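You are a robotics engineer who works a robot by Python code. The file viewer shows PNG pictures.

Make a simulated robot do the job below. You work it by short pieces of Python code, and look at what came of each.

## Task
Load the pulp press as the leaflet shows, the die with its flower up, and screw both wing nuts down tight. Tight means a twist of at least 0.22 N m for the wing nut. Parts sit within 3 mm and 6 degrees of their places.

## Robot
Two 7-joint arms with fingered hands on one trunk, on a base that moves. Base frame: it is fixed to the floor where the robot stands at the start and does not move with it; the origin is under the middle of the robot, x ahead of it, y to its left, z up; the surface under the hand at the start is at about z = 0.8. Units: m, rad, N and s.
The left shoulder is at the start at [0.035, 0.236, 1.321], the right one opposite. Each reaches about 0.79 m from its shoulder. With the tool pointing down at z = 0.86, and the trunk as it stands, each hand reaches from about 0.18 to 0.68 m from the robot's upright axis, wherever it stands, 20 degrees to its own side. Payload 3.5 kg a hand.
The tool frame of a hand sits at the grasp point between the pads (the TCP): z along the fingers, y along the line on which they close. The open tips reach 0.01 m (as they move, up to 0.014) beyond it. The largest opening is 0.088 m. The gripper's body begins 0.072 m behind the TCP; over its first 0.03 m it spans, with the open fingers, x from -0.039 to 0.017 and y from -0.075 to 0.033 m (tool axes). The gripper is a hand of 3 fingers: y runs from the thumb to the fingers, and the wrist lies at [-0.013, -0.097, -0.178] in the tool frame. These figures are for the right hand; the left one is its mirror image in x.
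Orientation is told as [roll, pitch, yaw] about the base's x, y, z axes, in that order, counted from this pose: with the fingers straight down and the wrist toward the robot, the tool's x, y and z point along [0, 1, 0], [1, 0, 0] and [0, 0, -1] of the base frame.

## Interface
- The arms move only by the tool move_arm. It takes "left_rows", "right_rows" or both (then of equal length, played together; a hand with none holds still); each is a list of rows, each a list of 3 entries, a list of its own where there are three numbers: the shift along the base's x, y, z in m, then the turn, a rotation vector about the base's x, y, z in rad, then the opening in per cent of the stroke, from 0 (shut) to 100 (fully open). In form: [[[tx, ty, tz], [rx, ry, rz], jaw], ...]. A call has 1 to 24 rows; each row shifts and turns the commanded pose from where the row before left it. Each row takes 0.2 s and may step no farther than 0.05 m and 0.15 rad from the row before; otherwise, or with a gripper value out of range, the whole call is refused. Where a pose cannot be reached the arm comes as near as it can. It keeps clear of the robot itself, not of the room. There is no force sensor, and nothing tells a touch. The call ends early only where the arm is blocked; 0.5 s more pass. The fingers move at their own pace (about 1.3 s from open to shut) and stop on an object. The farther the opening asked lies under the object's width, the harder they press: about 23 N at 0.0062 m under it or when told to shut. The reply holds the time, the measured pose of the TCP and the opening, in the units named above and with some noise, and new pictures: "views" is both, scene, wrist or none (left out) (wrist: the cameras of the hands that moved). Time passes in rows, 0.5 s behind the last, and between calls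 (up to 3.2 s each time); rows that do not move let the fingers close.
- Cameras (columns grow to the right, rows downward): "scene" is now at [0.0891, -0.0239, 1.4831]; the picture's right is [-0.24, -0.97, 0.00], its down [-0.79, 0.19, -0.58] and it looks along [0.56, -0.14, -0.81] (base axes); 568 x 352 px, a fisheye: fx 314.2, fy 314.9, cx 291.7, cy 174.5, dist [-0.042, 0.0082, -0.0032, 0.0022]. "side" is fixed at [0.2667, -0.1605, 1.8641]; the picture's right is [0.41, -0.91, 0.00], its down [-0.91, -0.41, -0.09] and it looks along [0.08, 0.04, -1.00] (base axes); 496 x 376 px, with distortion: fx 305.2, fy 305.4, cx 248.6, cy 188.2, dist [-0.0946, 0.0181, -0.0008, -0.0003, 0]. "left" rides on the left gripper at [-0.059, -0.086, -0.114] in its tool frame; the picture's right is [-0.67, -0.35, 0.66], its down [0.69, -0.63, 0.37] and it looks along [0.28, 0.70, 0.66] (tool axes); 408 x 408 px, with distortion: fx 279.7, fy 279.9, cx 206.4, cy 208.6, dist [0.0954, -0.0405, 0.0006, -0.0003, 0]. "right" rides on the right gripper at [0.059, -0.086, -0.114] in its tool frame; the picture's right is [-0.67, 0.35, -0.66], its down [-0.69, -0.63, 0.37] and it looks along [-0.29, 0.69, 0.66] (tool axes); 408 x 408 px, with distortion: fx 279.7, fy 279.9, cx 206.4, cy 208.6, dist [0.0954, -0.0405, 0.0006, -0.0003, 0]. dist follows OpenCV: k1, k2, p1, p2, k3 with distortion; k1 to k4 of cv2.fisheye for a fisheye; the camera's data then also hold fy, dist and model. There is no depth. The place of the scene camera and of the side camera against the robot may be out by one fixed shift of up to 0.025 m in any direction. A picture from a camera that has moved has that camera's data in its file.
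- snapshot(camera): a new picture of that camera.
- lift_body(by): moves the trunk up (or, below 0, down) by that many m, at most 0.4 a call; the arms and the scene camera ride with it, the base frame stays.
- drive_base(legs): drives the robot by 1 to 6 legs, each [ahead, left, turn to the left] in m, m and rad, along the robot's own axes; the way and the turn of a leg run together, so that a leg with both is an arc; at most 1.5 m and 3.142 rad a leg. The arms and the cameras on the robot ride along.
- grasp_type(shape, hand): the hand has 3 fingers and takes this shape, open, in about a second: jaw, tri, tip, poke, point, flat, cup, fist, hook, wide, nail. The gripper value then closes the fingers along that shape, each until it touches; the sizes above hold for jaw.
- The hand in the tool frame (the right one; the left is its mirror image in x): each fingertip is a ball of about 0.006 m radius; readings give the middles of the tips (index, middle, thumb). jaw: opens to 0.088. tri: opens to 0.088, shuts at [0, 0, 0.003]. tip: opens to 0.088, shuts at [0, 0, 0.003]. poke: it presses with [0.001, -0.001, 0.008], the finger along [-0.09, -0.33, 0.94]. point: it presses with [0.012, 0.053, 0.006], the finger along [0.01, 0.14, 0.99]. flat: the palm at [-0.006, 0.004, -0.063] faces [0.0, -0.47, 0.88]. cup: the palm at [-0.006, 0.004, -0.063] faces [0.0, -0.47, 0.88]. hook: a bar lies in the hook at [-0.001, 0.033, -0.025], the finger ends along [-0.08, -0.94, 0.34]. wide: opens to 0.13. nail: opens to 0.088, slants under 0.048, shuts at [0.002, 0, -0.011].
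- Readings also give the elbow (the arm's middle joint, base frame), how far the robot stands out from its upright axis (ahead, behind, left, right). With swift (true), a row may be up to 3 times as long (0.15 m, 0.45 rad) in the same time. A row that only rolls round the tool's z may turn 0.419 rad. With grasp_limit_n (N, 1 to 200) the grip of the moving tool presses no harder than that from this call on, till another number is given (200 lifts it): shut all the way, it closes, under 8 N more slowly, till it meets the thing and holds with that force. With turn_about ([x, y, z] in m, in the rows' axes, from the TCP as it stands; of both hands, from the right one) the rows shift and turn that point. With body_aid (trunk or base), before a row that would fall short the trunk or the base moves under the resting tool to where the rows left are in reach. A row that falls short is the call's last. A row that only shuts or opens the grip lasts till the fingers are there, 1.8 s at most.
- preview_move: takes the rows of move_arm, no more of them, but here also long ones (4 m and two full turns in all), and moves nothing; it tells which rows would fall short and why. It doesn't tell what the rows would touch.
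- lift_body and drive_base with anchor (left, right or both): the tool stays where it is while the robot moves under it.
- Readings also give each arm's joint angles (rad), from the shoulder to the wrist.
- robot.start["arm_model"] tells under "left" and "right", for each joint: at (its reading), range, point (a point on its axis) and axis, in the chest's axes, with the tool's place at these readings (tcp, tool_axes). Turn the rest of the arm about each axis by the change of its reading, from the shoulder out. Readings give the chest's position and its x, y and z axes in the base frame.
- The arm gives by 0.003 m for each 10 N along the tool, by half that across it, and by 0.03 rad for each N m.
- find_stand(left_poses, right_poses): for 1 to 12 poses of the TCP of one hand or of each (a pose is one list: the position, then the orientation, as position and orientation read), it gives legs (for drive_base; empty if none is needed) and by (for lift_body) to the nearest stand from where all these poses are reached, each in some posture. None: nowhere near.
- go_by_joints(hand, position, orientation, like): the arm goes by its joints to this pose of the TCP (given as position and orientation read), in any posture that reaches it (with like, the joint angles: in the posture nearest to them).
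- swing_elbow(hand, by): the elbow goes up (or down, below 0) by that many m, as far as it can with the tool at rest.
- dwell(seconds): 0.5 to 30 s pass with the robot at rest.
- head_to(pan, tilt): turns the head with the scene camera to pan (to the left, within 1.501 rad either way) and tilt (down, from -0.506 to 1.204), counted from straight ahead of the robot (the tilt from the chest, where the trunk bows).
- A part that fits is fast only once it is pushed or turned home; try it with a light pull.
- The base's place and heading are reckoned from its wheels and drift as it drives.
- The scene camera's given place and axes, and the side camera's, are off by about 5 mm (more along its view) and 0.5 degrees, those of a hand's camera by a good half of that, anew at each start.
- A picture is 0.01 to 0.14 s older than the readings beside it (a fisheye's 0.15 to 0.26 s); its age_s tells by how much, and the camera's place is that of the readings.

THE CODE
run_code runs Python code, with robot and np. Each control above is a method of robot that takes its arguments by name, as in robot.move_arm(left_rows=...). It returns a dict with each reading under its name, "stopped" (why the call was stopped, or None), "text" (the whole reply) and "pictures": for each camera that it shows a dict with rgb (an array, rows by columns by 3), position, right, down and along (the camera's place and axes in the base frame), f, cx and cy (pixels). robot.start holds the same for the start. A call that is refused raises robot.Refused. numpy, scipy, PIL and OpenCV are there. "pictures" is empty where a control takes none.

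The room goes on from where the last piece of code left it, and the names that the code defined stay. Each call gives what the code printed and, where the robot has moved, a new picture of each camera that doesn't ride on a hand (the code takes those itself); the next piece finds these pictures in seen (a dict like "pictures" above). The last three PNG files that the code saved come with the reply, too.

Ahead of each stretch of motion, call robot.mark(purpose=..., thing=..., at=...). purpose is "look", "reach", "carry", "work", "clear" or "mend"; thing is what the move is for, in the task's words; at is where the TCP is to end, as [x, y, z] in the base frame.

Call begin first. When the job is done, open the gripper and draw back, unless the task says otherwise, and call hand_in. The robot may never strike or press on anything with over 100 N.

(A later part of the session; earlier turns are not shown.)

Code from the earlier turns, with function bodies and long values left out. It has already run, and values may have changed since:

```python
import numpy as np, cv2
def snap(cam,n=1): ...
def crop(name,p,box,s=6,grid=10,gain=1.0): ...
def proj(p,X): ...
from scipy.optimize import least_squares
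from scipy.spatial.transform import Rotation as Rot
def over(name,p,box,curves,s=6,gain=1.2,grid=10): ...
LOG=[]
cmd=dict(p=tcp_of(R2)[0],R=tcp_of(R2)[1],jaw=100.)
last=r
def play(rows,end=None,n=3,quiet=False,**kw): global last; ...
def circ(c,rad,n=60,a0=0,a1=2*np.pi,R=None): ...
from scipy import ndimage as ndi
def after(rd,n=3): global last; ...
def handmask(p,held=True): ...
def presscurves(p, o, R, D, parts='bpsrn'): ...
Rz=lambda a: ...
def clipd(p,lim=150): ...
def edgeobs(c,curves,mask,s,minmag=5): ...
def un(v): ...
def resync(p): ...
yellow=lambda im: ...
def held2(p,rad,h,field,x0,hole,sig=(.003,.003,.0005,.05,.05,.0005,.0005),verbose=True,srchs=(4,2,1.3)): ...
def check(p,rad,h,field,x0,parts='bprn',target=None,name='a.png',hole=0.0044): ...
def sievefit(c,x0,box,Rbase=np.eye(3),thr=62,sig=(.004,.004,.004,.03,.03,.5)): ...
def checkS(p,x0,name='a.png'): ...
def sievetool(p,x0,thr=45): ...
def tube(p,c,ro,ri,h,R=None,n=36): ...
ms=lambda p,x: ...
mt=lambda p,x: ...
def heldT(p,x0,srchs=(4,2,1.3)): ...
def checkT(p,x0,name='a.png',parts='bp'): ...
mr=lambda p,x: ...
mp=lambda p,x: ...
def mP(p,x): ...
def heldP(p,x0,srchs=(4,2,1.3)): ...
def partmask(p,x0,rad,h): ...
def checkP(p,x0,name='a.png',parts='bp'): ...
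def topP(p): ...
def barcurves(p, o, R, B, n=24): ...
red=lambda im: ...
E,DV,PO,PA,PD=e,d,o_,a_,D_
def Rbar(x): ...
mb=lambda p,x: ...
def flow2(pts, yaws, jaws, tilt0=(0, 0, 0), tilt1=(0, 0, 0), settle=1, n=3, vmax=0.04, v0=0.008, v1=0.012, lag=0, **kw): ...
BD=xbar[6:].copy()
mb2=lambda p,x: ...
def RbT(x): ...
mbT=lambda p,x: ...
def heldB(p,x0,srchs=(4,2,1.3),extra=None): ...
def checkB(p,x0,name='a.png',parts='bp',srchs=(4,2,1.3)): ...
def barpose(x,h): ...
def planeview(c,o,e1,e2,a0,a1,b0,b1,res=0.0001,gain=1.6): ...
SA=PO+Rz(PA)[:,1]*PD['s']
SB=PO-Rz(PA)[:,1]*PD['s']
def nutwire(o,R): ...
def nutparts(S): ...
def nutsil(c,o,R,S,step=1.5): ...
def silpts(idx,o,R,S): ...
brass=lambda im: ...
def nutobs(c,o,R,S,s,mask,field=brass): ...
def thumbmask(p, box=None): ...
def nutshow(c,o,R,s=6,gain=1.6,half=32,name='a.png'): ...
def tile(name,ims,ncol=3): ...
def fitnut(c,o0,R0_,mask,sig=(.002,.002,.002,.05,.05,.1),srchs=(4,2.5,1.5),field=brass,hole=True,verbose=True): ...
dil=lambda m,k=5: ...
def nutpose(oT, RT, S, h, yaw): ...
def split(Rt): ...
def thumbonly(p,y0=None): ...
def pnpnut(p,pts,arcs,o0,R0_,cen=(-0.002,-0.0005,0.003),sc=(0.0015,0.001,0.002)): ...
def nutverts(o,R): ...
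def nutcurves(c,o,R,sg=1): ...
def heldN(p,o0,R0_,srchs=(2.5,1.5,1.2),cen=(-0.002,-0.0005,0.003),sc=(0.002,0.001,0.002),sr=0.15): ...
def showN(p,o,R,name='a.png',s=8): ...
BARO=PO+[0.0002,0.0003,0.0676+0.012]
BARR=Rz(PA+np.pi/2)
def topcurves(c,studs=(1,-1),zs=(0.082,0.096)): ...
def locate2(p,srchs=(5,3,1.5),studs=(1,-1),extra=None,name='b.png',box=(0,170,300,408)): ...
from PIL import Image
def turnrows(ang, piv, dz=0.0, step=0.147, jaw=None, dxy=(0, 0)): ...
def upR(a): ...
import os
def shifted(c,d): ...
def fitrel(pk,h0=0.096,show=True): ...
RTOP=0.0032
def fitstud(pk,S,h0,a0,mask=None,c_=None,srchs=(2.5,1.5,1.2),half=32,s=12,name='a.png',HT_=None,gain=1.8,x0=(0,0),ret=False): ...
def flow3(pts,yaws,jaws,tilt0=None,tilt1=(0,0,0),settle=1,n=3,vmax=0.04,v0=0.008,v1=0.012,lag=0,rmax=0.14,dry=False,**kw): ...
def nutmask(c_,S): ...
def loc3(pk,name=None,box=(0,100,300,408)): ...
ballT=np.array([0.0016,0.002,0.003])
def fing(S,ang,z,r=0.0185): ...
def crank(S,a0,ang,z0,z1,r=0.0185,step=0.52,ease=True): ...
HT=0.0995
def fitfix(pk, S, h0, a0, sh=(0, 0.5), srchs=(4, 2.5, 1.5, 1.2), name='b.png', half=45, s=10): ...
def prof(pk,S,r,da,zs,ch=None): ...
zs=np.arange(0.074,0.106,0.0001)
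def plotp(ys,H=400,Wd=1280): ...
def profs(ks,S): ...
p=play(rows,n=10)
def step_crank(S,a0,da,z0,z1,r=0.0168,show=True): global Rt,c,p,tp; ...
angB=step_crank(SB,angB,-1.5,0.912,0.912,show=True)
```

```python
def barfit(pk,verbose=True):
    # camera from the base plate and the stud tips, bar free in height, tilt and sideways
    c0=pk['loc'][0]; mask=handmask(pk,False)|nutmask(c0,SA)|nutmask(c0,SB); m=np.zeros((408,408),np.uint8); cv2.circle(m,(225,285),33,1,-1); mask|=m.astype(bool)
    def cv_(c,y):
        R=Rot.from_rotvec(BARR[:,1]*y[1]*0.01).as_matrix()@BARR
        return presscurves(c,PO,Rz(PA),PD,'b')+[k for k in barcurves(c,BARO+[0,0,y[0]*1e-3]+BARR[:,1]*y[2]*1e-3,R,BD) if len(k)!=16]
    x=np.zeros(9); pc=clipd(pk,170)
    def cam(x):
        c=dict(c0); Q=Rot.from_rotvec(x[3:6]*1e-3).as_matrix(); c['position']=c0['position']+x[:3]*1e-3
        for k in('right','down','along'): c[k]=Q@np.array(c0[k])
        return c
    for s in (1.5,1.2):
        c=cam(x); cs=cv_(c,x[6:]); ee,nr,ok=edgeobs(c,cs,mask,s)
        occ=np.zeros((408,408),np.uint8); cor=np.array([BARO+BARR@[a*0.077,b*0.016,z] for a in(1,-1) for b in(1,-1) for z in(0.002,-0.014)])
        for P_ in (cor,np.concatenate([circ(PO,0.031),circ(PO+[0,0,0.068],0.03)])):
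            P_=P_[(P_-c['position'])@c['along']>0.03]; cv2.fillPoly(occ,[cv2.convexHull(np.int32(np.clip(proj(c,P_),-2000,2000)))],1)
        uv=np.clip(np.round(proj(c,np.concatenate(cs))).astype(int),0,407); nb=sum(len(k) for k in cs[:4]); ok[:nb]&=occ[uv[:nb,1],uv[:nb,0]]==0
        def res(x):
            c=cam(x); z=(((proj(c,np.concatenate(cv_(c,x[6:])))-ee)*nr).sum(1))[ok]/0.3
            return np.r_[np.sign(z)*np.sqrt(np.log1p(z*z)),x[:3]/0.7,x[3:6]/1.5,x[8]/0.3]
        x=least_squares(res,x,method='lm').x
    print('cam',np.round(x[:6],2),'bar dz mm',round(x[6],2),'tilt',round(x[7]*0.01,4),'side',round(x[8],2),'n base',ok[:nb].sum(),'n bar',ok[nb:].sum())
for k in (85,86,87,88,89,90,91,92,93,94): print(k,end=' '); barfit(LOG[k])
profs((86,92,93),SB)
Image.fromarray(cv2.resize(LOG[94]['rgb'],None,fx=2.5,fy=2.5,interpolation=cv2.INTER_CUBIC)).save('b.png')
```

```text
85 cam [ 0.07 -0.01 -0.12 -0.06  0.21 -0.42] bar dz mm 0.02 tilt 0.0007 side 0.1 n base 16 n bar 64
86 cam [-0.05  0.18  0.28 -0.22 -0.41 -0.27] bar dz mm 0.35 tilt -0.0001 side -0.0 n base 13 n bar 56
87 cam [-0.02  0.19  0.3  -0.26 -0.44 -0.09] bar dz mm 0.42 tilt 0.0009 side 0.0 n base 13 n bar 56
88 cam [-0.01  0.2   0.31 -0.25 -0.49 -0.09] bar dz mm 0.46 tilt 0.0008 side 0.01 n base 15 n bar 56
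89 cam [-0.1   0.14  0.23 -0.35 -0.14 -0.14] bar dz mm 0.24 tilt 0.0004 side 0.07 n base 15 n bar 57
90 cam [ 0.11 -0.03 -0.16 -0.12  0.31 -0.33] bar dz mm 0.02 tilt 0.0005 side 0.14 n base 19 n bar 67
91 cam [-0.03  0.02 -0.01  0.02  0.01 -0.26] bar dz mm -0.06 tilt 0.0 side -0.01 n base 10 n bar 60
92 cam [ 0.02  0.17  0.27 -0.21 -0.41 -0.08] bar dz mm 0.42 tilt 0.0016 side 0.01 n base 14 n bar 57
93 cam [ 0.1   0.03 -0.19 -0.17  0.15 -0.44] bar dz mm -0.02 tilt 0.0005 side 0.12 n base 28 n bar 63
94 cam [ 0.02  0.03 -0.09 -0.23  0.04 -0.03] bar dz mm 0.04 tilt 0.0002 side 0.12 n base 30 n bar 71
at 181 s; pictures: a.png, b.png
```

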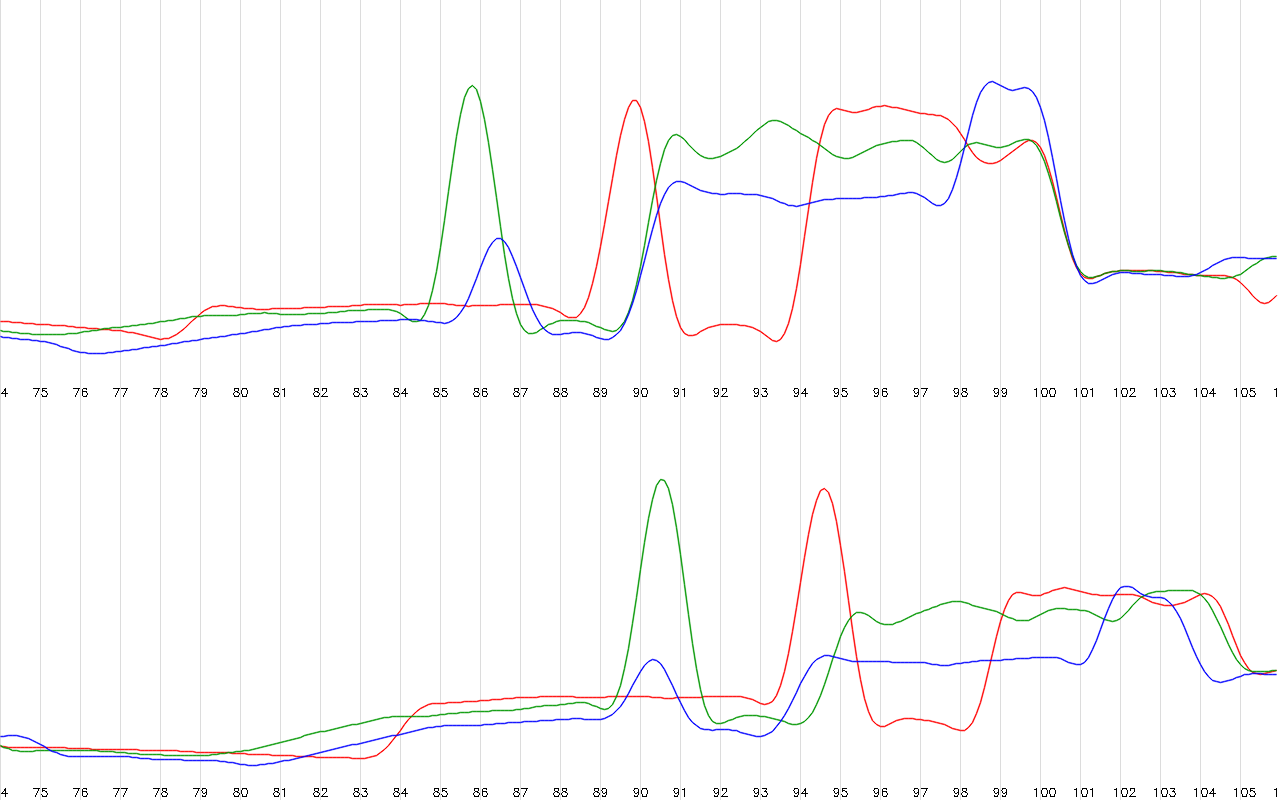

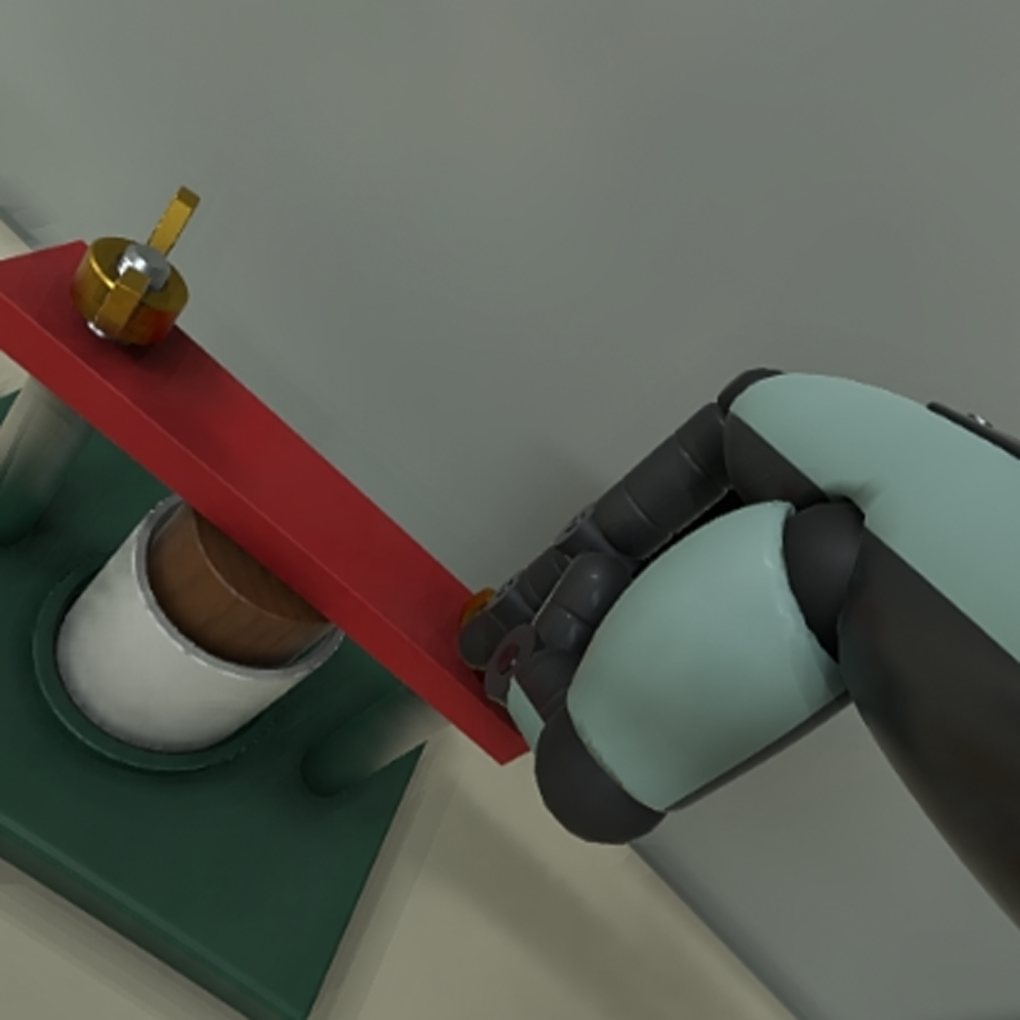

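```python
ims=[]
for k in (94,93,79,76):
    c_=LOG[k]['loc'][0]; u=proj(c_,SA+[0,0,0.087]); v=c_['position']-SA-[0,0,0.08]; print(k,'elev',np.arctan2(v[2],np.hypot(*v[:2])),'dist',np.linalg.norm(v))
    a=np.arctan2(v[1],v[0])
    ims.append(over('t.png',c_,(u[0]-22,u[1]-22,u[0]+22,u[1]+22),[circ(SA+[0,0,0.0796],0.0046,9,a-1.3,a+1.3),circ(SA+[0,0,0.0840],0.0084,15,a-1.3,a+1.3),circ(SA+[0,0,0.0950],0.0084,15,a-1.3,a+1.3),circ(SA+[0,0,HT],RTOP,12)],13,2.2))
tile('a.png',ims,2); os.remove('t.png')
```

```text
94 elev 0.6983287195080254 dist 0.1761711630452928
93 elev 0.659280699587205 dist 0.18346236766702723
79 elev 0.7152747694675128 dist 0.20973472827704256
76 elev 0.7642754720803568 dist 0.2181257740970213
at 181 s; pictures: a.png
```

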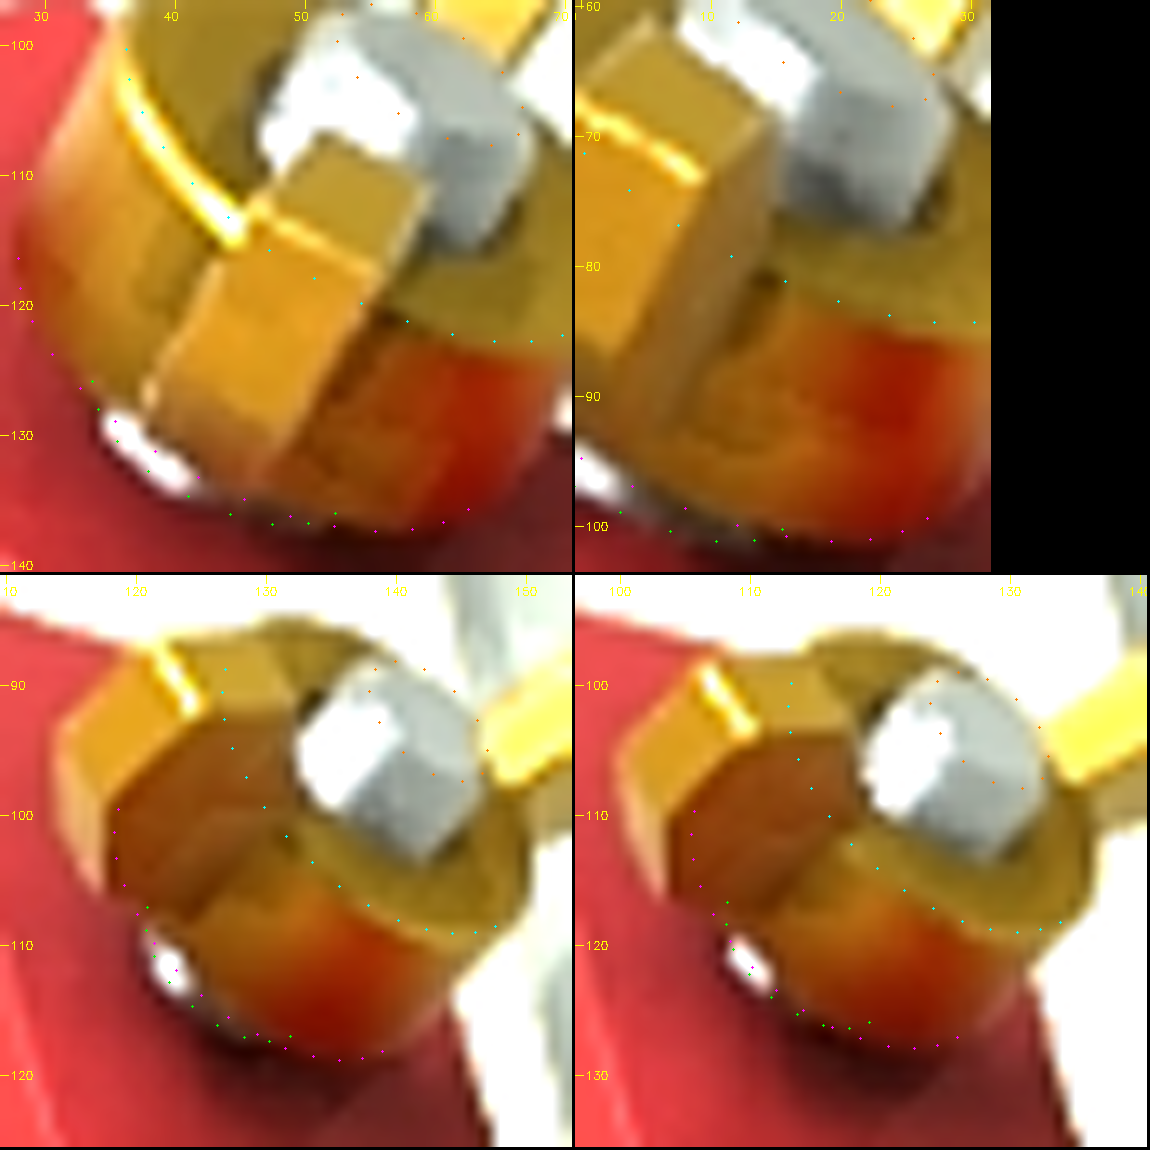

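```python
y0,tl=split(cmd['R']); P0=cmd['p'].copy()
off=np.array([0.0004,-0.0004,-0.003])
G=fing(SA,-1.1,0.9150,0.0168)
robot.mark(purpose='reach',thing='wing nut',at=[float(v) for v in G])
pts=[P0+[-0.003,-0.001,0.011],P0+[-0.004,0.014,0.022],(P0+G)/2+[-0.002,0.005,0.019],G+[0.002,-0.008,0.005],G]
p=flow3(pts,[y0]*5,[100]*5,tilt0=tl,tilt1=tl,v0=0.008,v1=0.007,n=10)
c,tp,Rt=loc3(p,name='b.png'); bl=tp+Rt@ballT-SA; print('ball r,ang,z',np.hypot(*bl[:2]),np.arctan2(bl[1],bl[0]),bl[2],'off',tp-cmd['p'])
hA,aA=fitfix(p,SA,0.0956,0.572,name='a.png')
ps=snap('scene',6); crop('c.png',ps,(385,0,505,100),9,10,1.6);
```

```text
#95 t=182.7 tcp [ 0.7097 -0.1219  0.9172] rpy [ 0.0516 -0.2031  0.2411] cmd-meas mm [-0.9  0.1  3.2] w 0.0 tips [[0.0023, 0.0005, 0.0038], [-0.008, -0.003, -0.039], [0.0048, -0.0027, -0.0357]]
   q [0.541, 1.094, -0.127, 1.646, 1.131, -1.255, 0.885] elbow [0.3566, -0.3378, 1.0071] chest [0.0056, 0.0393, 1.1311]
locate2 d [-0.4  0.1  0.7 -1.4 -0.8  0.5] n 80 cost 3.6 tcp [ 0.71   -0.1218  0.9163] rpy [ 0.0521 -0.2016  0.2403] minus reading mm [ 0.3  0.  -1.1]
ball r,ang,z 0.016774216580203095 -1.048485162971512 0.09671875439372213 off [ 0.0011  0.     -0.0041]
hub top 95.65 bottom 83.72 wing 0.613 side -0.63 n 115 med 0.48
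at 183 s; pictures: scene, side, b.png, a.png, c.png
```

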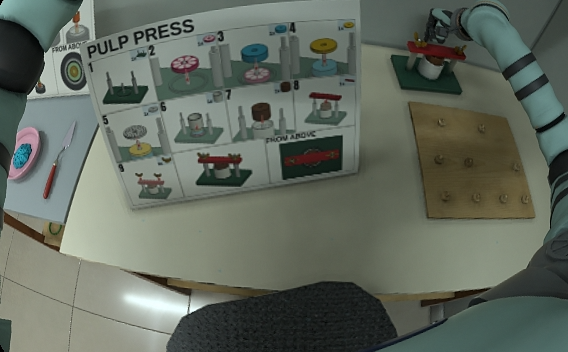

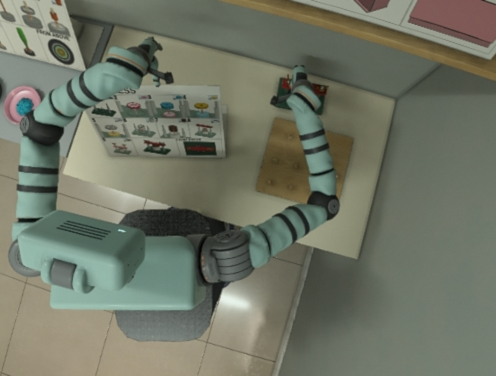

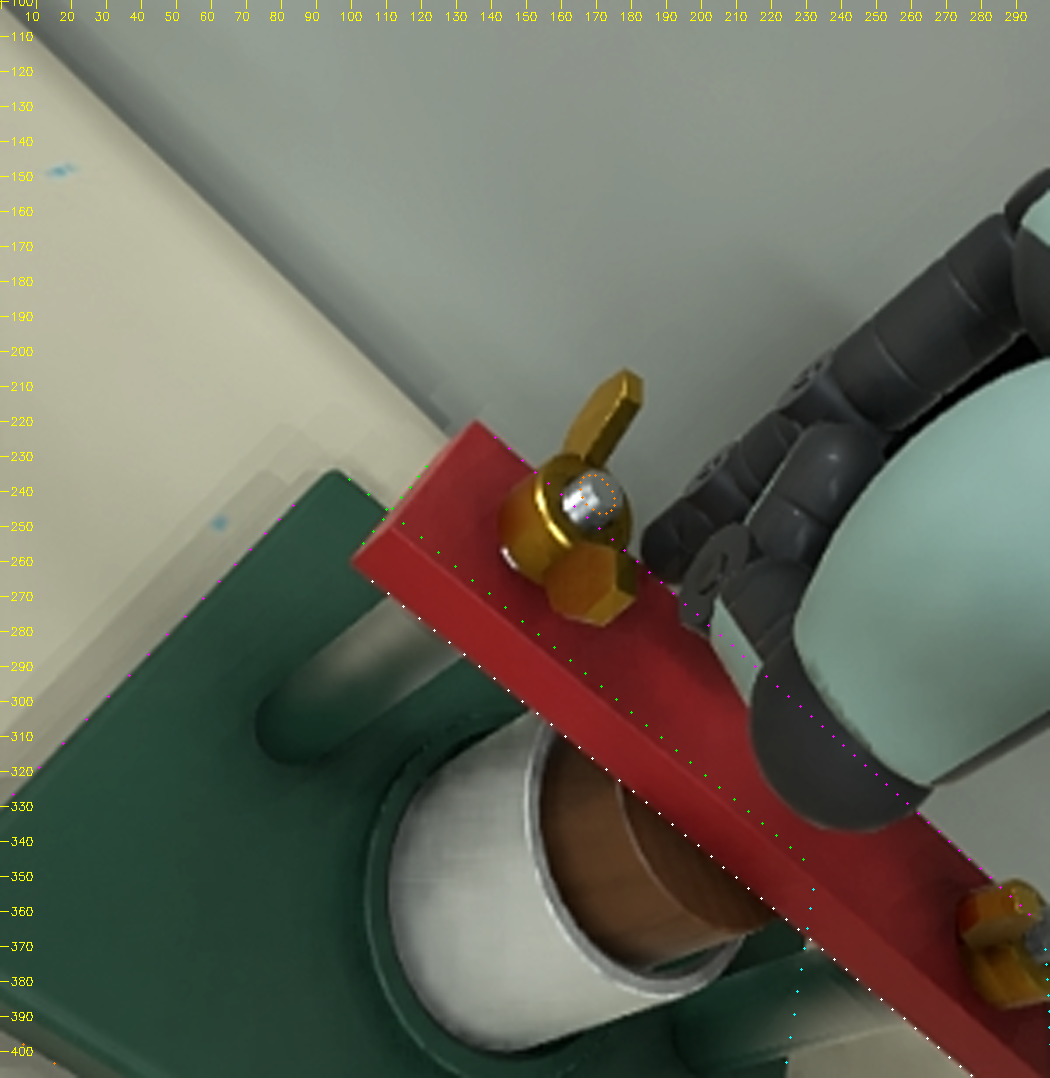

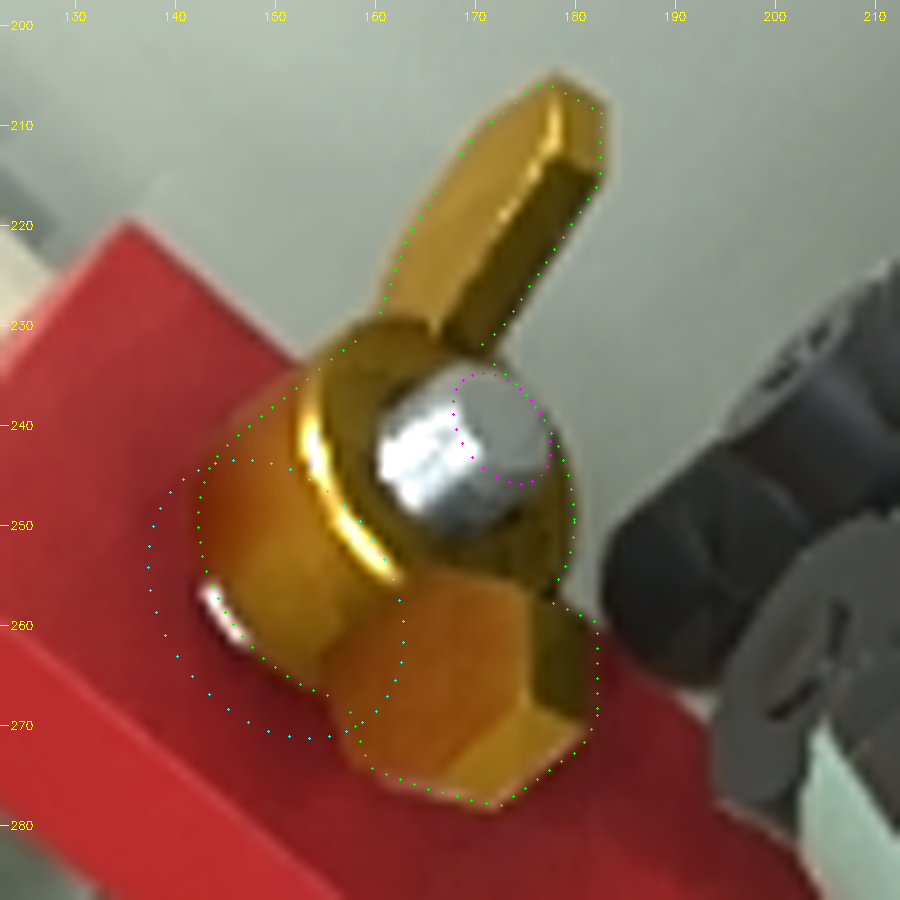

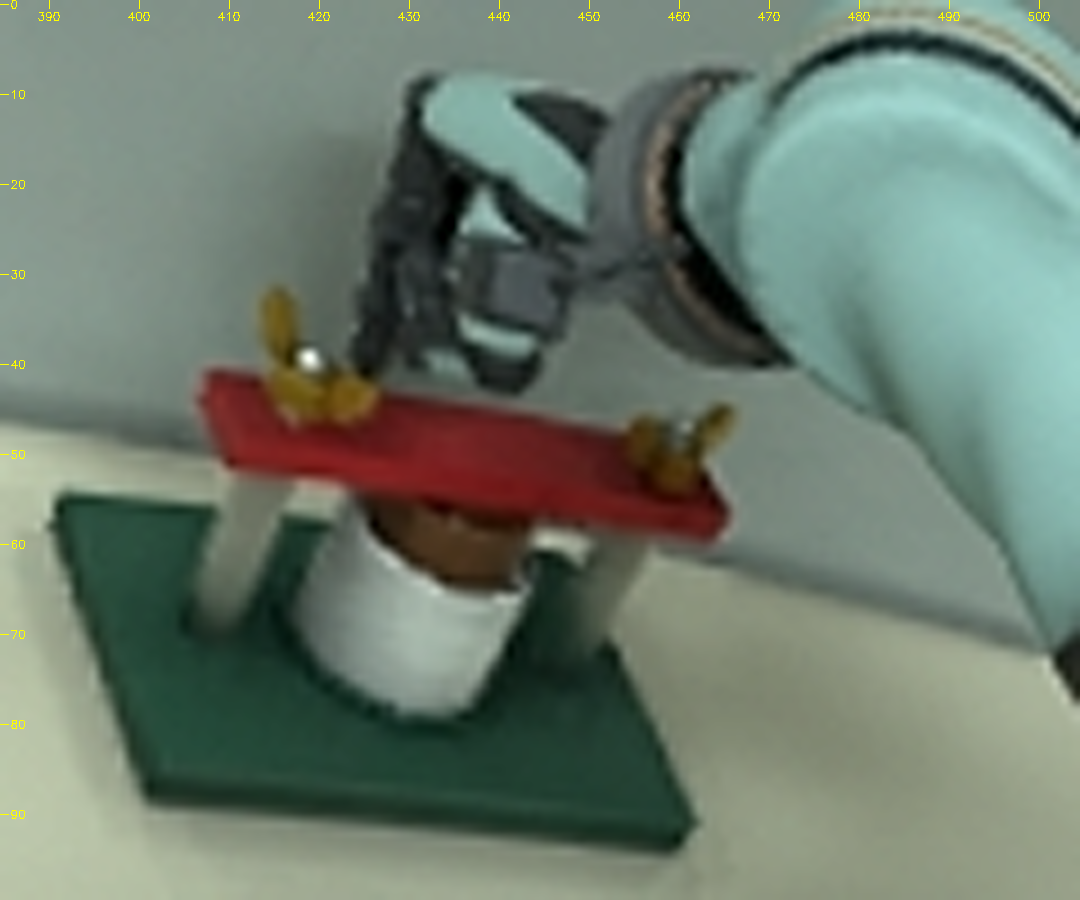

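```python
def profs2(items):
    A_=[np.mean([prof(LOG[k],S,0.0039,d,zs) for d in(-0.45,-0.3,-0.15,0)],0) for k,S in items]; B_=[np.mean([prof(LOG[k],S,0.0085,d,zs,1) for d in(-0.2,-0.1,0,0.1)],0) for k,S in items]
    Image.fromarray(np.vstack([plotp(A_),plotp(B_)])).save('a.png')
    for (k,S),a,b in zip(items,A_,B_):
        m=(zs>0.099)&(zs<0.102); g=np.gradient(a); top=zs[m][np.argmin(g[m])]
        m2=(zs>0.083)&(zs<0.0915); pk=zs[m2][np.argmax((a-ndi.gaussian_filter1d(a,12))[m2])]
        print(k,'stud top',round(top*1e3,2),'rim highlight',round(pk*1e3,2),'diff',round((top-pk)*1e3,2))
profs2([(86,SB),(92,SB),(95,SA)])
```

```text
86 stud top 100.5 rim highlight 89.8 diff 10.7
92 stud top 100.5 rim highlight 85.8 diff 14.7
95 stud top 100.9 rim highlight 90.6 diff 10.3
at 183 s; pictures: a.png
```

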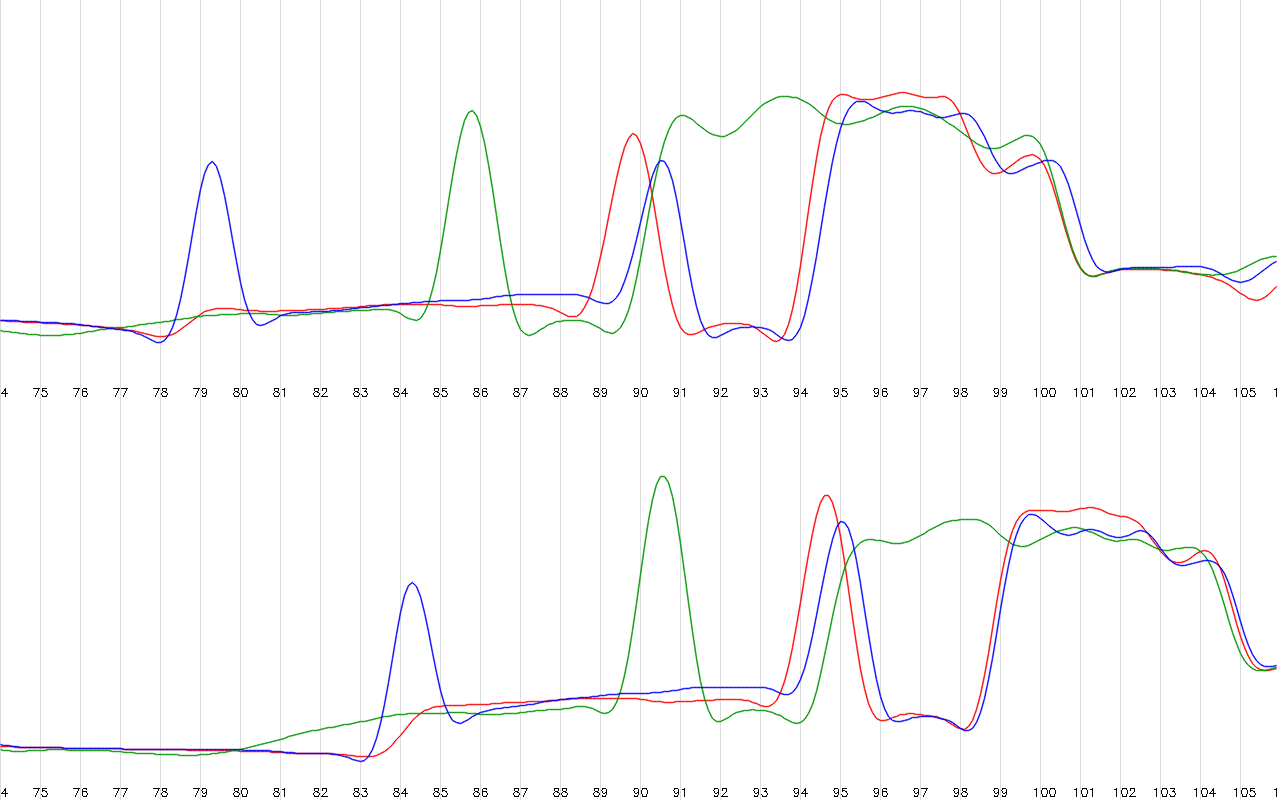

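```python
off=np.array([0.0004,-0.0003,-0.0034])
angA=-0.85-4*np.pi
rows=crank(SA,-1.1,angA+1.1,0.9146,0.9126,r=0.0168,step=0.54); print(len(rows))
robot.mark(purpose='work',thing='wing nut',at=[float(v) for v in fing(SA,angA,0.9126,0.0168)])
p=play(rows,n=10)
c,tp,Rt=loc3(p); bl=tp+Rt@ballT-SA; print('ball r,ang,z',np.hypot(*bl[:2]),np.arctan2(bl[1],bl[0]),bl[2],'off',tp-cmd['p'])
hA,aA=fitfix(p,SA,0.0934,-1.2,name='b.png'); profs2([(86,SB),(92,SB),(95,SA),(96,SA)])
```

```text
24
#96 t=187.9 tcp [ 0.7122 -0.1205  0.9148] rpy [ 0.0531 -0.2012  0.2408] cmd-meas mm [0.1 0.8 3.6] w 0.0 tips [[0.0003, 0.0058, 0.0031], [-0.008, -0.003, -0.039], [0.0048, -0.0027, -0.0357]]
   q [0.548, 1.087, -0.131, 1.639, 1.126, -1.253, 0.883] elbow [0.3563, -0.3389, 1.0085] chest [0.0059, 0.0398, 1.1309]
locate2 d [-0.2 -0.6 -0.6 -0.4 -0.2  0.4] n 77 cost 2.3 tcp [ 0.7118 -0.1198  0.9152] rpy [ 0.0534 -0.2009  0.2404] minus reading mm [0.2 0.6 0.8]
ball r,ang,z 0.016140979775458364 -0.8887322609265821 0.095635751196264 off [-0.0005 -0.0002 -0.0032]
hub top 93.27 bottom 81.34 wing -1.065 side 0.07 n 100 med 0.32
86 stud top 100.5 rim highlight 89.8 diff 10.7
92 stud top 100.5 rim highlight 85.8 diff 14.7
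95 stud top 100.9 rim highlight 90.6 diff 10.3
96 stud top 101.0 rim highlight 88.2 diff 12.8
at 188 s; pictures: scene, side, b.png, a.png
```

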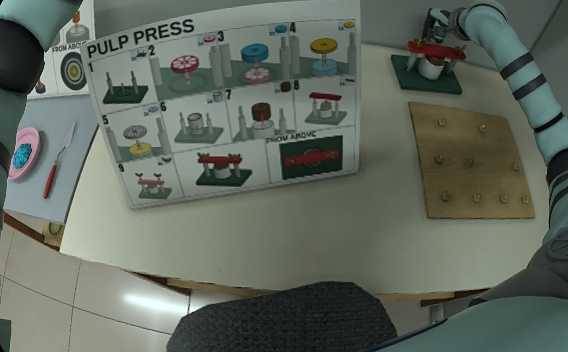

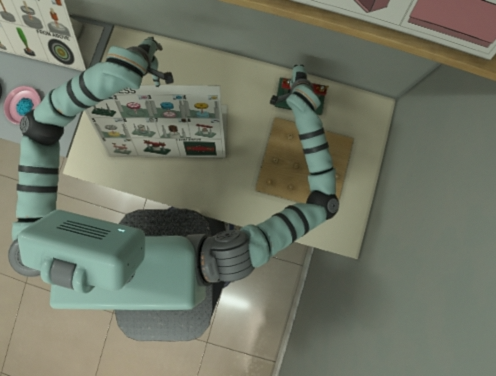

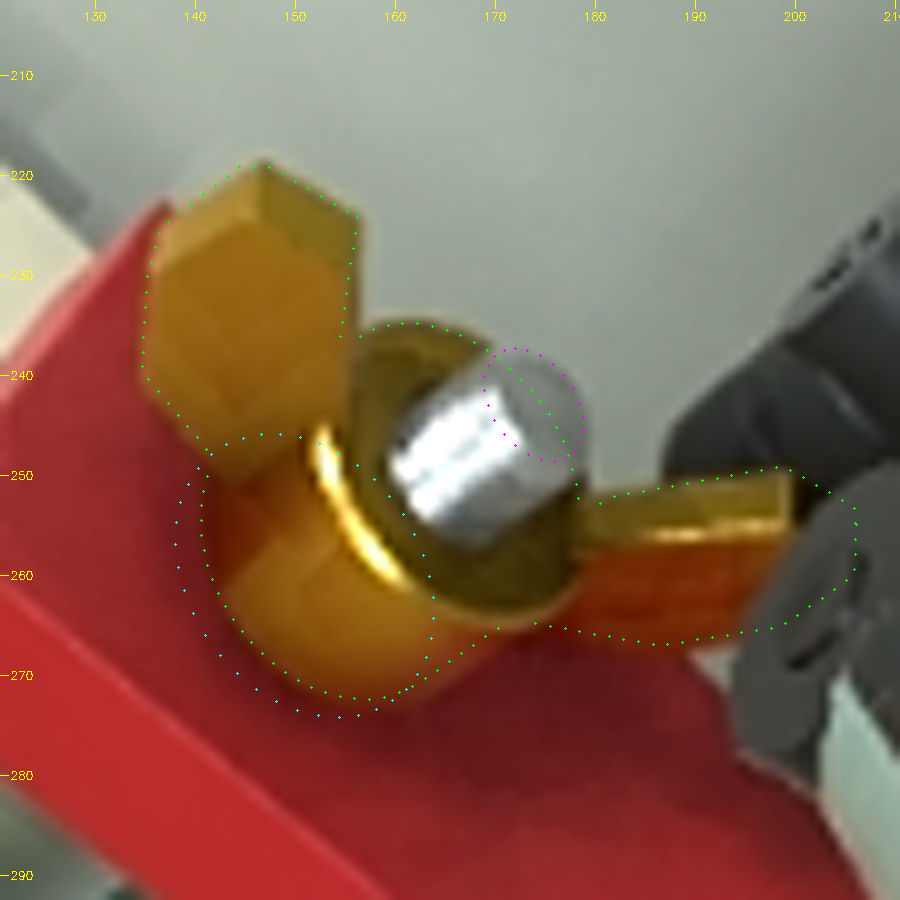

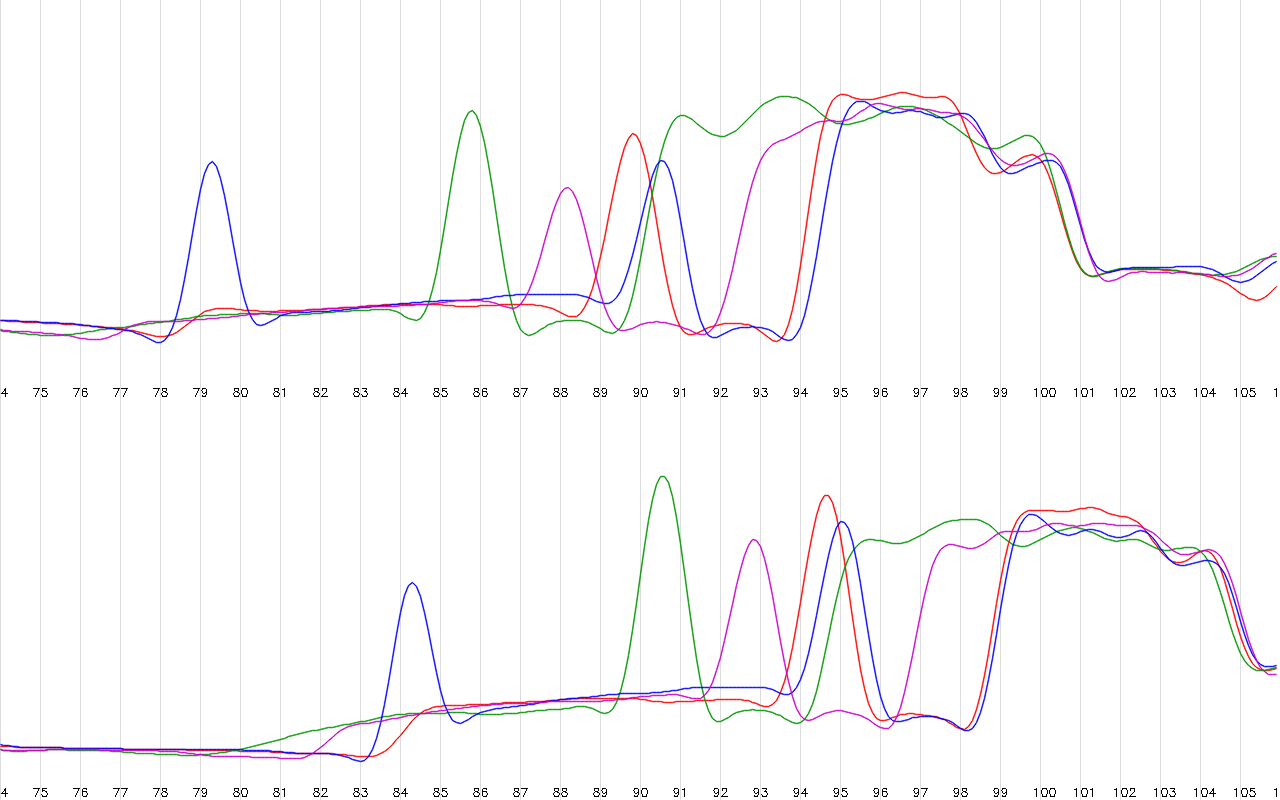

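```python
rows=crank(SA,angA,-12.1,0.9126,0.9115,r=0.0168,step=0.53); print(len(rows)); angA-=12.1
robot.mark(purpose='work',thing='wing nut',at=[float(v) for v in fing(SA,angA,0.9115,0.0168)])
p=play(rows,n=10)
c,tp,Rt=loc3(p); bl=tp+Rt@ballT-SA; print('cmd',angA%(2*np.pi)-2*np.pi,'ball r,ang,z',np.hypot(*bl[:2]),np.arctan2(bl[1],bl[0]),bl[2],'off',tp-cmd['p'])
hA,aA=fitfix(p,SA,0.0909,-0.65,name='b.png',srchs=(6,4,2.5,1.5,1.2)); profs2([(86,SB),(92,SB),(96,SA),(97,SA)])
hB,aB=fitfix(p,SB,0.0905,2.28,name='c.png',srchs=(4,2.5,1.5,1.2),half=30,s=14); barfit(p)
```

```text
24
#97 t=193.2 tcp [ 0.7158 -0.1102  0.9182] rpy [ 0.057  -0.2029  0.2434] cmd-meas mm [ 1.  -3.1 -0.8] w 0.0 tips [[0.0022, -0.0033, 0.0011], [-0.008, -0.003, -0.039], [0.005, -0.0027, -0.0337]]
   q [0.586, 1.079, -0.162, 1.613, 1.124, -1.25, 0.887] elbow [0.3641, -0.3289, 1.0098] chest [0.0039, 0.0406, 1.1301]
locate2 d [-1.3 -0.2  1.1 -0.8 -1.   0.6] n 72 cost 2.5 tcp [ 0.7161 -0.1092  0.9167] rpy [ 0.0578 -0.2018  0.243 ] minus reading mm [ 0.4  0.3 -1.1]
cmd -0.3836293856408268 ball r,ang,z 0.014619376730627895 -0.1327815809350124 0.09711557446206998 off [-0.0007  0.004  -0.0006]
hub top 90.89 bottom 78.95 wing -0.664 side 0.23 n 47 med 0.19
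86 stud top 100.5 rim highlight 89.8 diff 10.7
92 stud top 100.5 rim highlight 85.8 diff 14.7
96 stud top 101.0 rim highlight 88.2 diff 12.8
97 stud top 101.0 rim highlight 85.4 diff 15.6
hub top 91.05 bottom 79.11 wing 2.158 side 0.12 n 47 med 0.21
cam [ 0.03  0.02 -0.14 -0.13  0.13 -0.06] bar dz mm -0.07 tilt 0.0006 side 0.04 n base 19 n bar 55
at 193 s; pictures: scene, side, b.png, a.png, c.png
```

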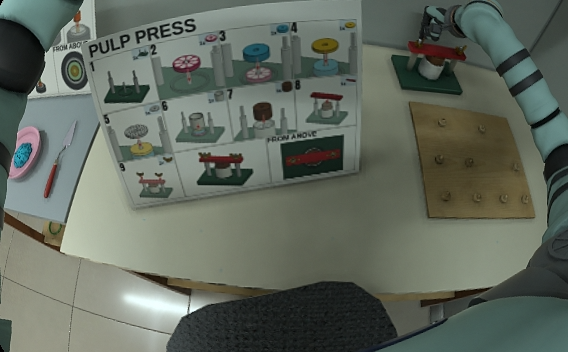

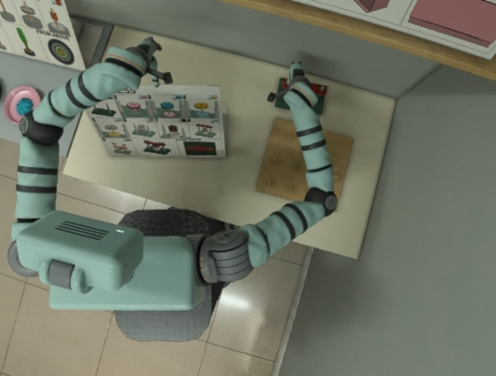

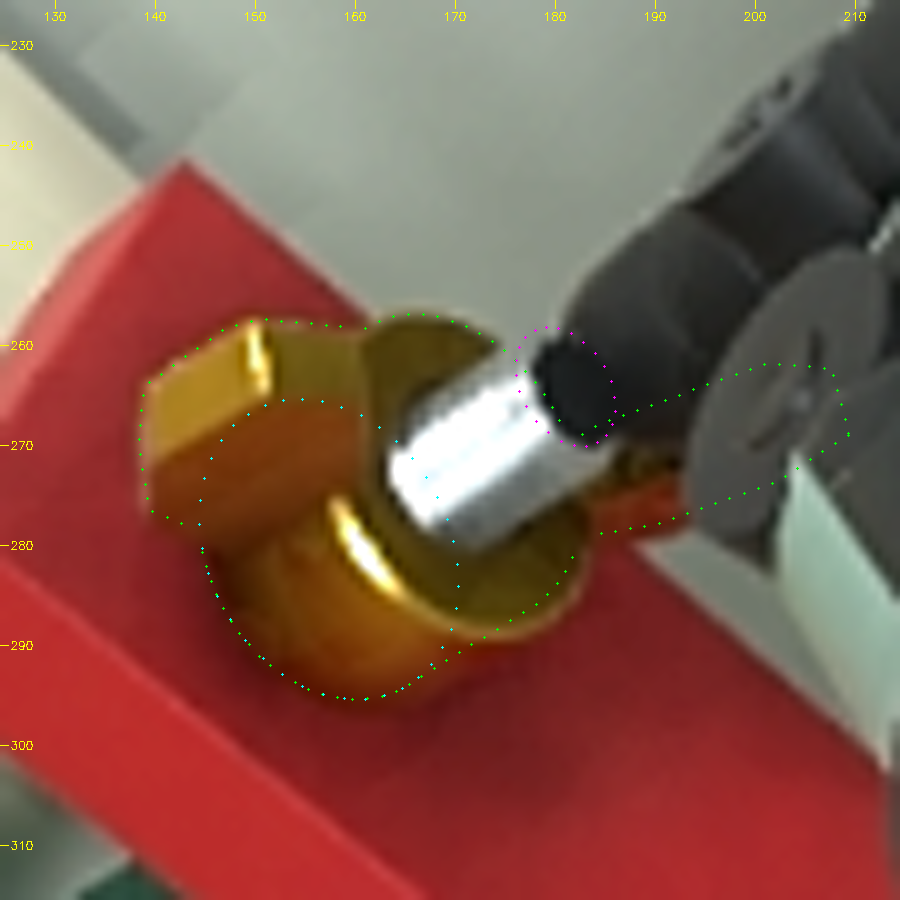

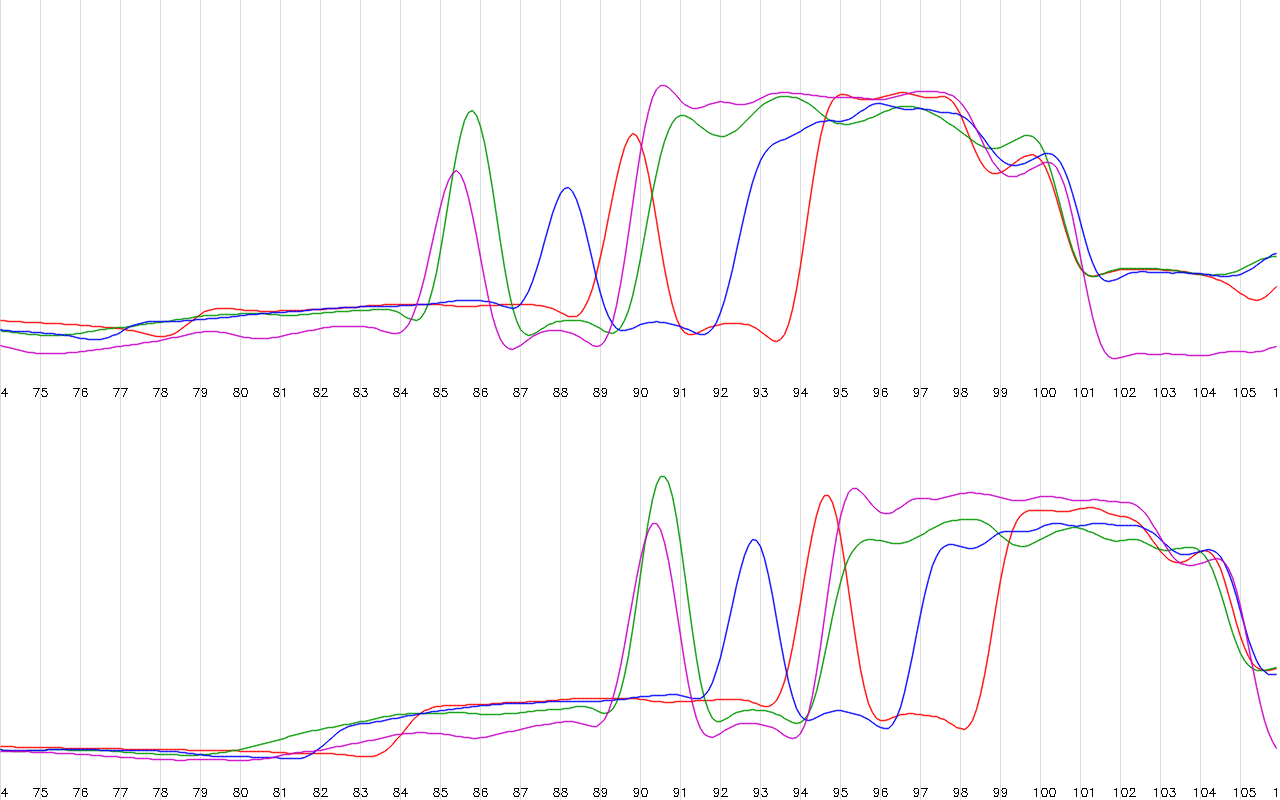

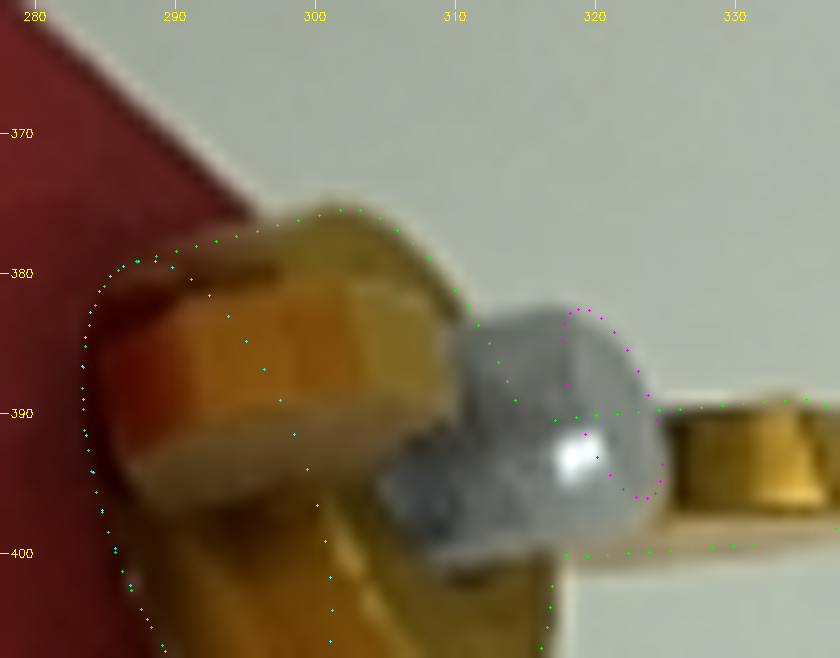

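```python
P0=cmd['p'].copy(); yA=-0.664+np.pi/2; HP=SA+[0.0,0.0005,0.131]
robot.mark(purpose='reach',thing='wing nut',at=[float(v) for v in HP])
pts=[P0+[0.002,0.007,0.005],P0+[0.001,0.011,0.020],HP]
p=flow3(pts,[0.245,0.30,yA],[100]*3,tilt1=(0,0,0),lag=2,v0=0.006,rmax=0.14,settle=0,n=10)
c,tp,Rt=loc3(p); hA,aA=fitfix(p,SA,0.0910,-0.664,name='b.png')
p=after(robot.grasp_type(shape='jaw',hand='right'),n=10); cmd['jaw']=100.0
c,tp,Rt=loc3(p); hA,aA=fitfix(p,SA,0.0910,aA,name='a.png'); print('off',tp-cmd['p'],last['right_fingertips'])
```

```text
#98 t=195.1 tcp [ 0.7029 -0.1053  0.9472] rpy [ 0.0018 -0.0036  0.9092] cmd-meas mm [0.8 0.8 1. ] w 0.0 tips [[0.0021, -0.0007, 0.0016], [-0.008, -0.003, -0.039], [0.0045, -0.0028, -0.0356]]
   q [0.82, 1.112, -0.204, 1.318, 1.812, -1.534, 0.079] elbow [0.3991, -0.3081, 1.0459] chest [0.0052, 0.0385, 1.1313]
locate2 d [-0.4 -0.3  0.9 -0.3  0.4  2.3] n 75 cost 2.7 tcp [ 0.7032 -0.1046  0.9464] rpy [ 0.003  -0.0043  0.9073] minus reading mm [ 0.1  0.9 -0.5]
hub top 91.13 bottom 79.2 wing -0.685 side 0.02 n 62 med 0.34
#99 t=196.0 tcp [ 0.7032 -0.1048  0.9467] rpy [ 0.0021 -0.0032  0.904 ] w 0.0797 stopped None
   q [0.822, 1.112, -0.206, 1.316, 1.808, -1.534, 0.08] elbow [0.3986, -0.3033, 1.0493] chest [0.0052, 0.0385, 1.1313]
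locate2 d [0.1 0.4 0.9 0.3 0.3 0.4] n 54 cost 2.0 tcp [ 0.7036 -0.1043  0.9464] rpy [ 0.0034 -0.0038  0.9028] minus reading mm [ 0.4  0.5 -0.4]
hub top 91.3 bottom 79.37 wing -0.688 side -0.07 n 63 med 0.32
off [-0.0001  0.0002 -0.0018] [[0.0041, 0.0441, 0.0038], [-0.0093, 0.0446, 0.0026], [0.001, -0.0473, 0.0021]]
at 196 s; pictures: scene, side, b.png, a.png
```

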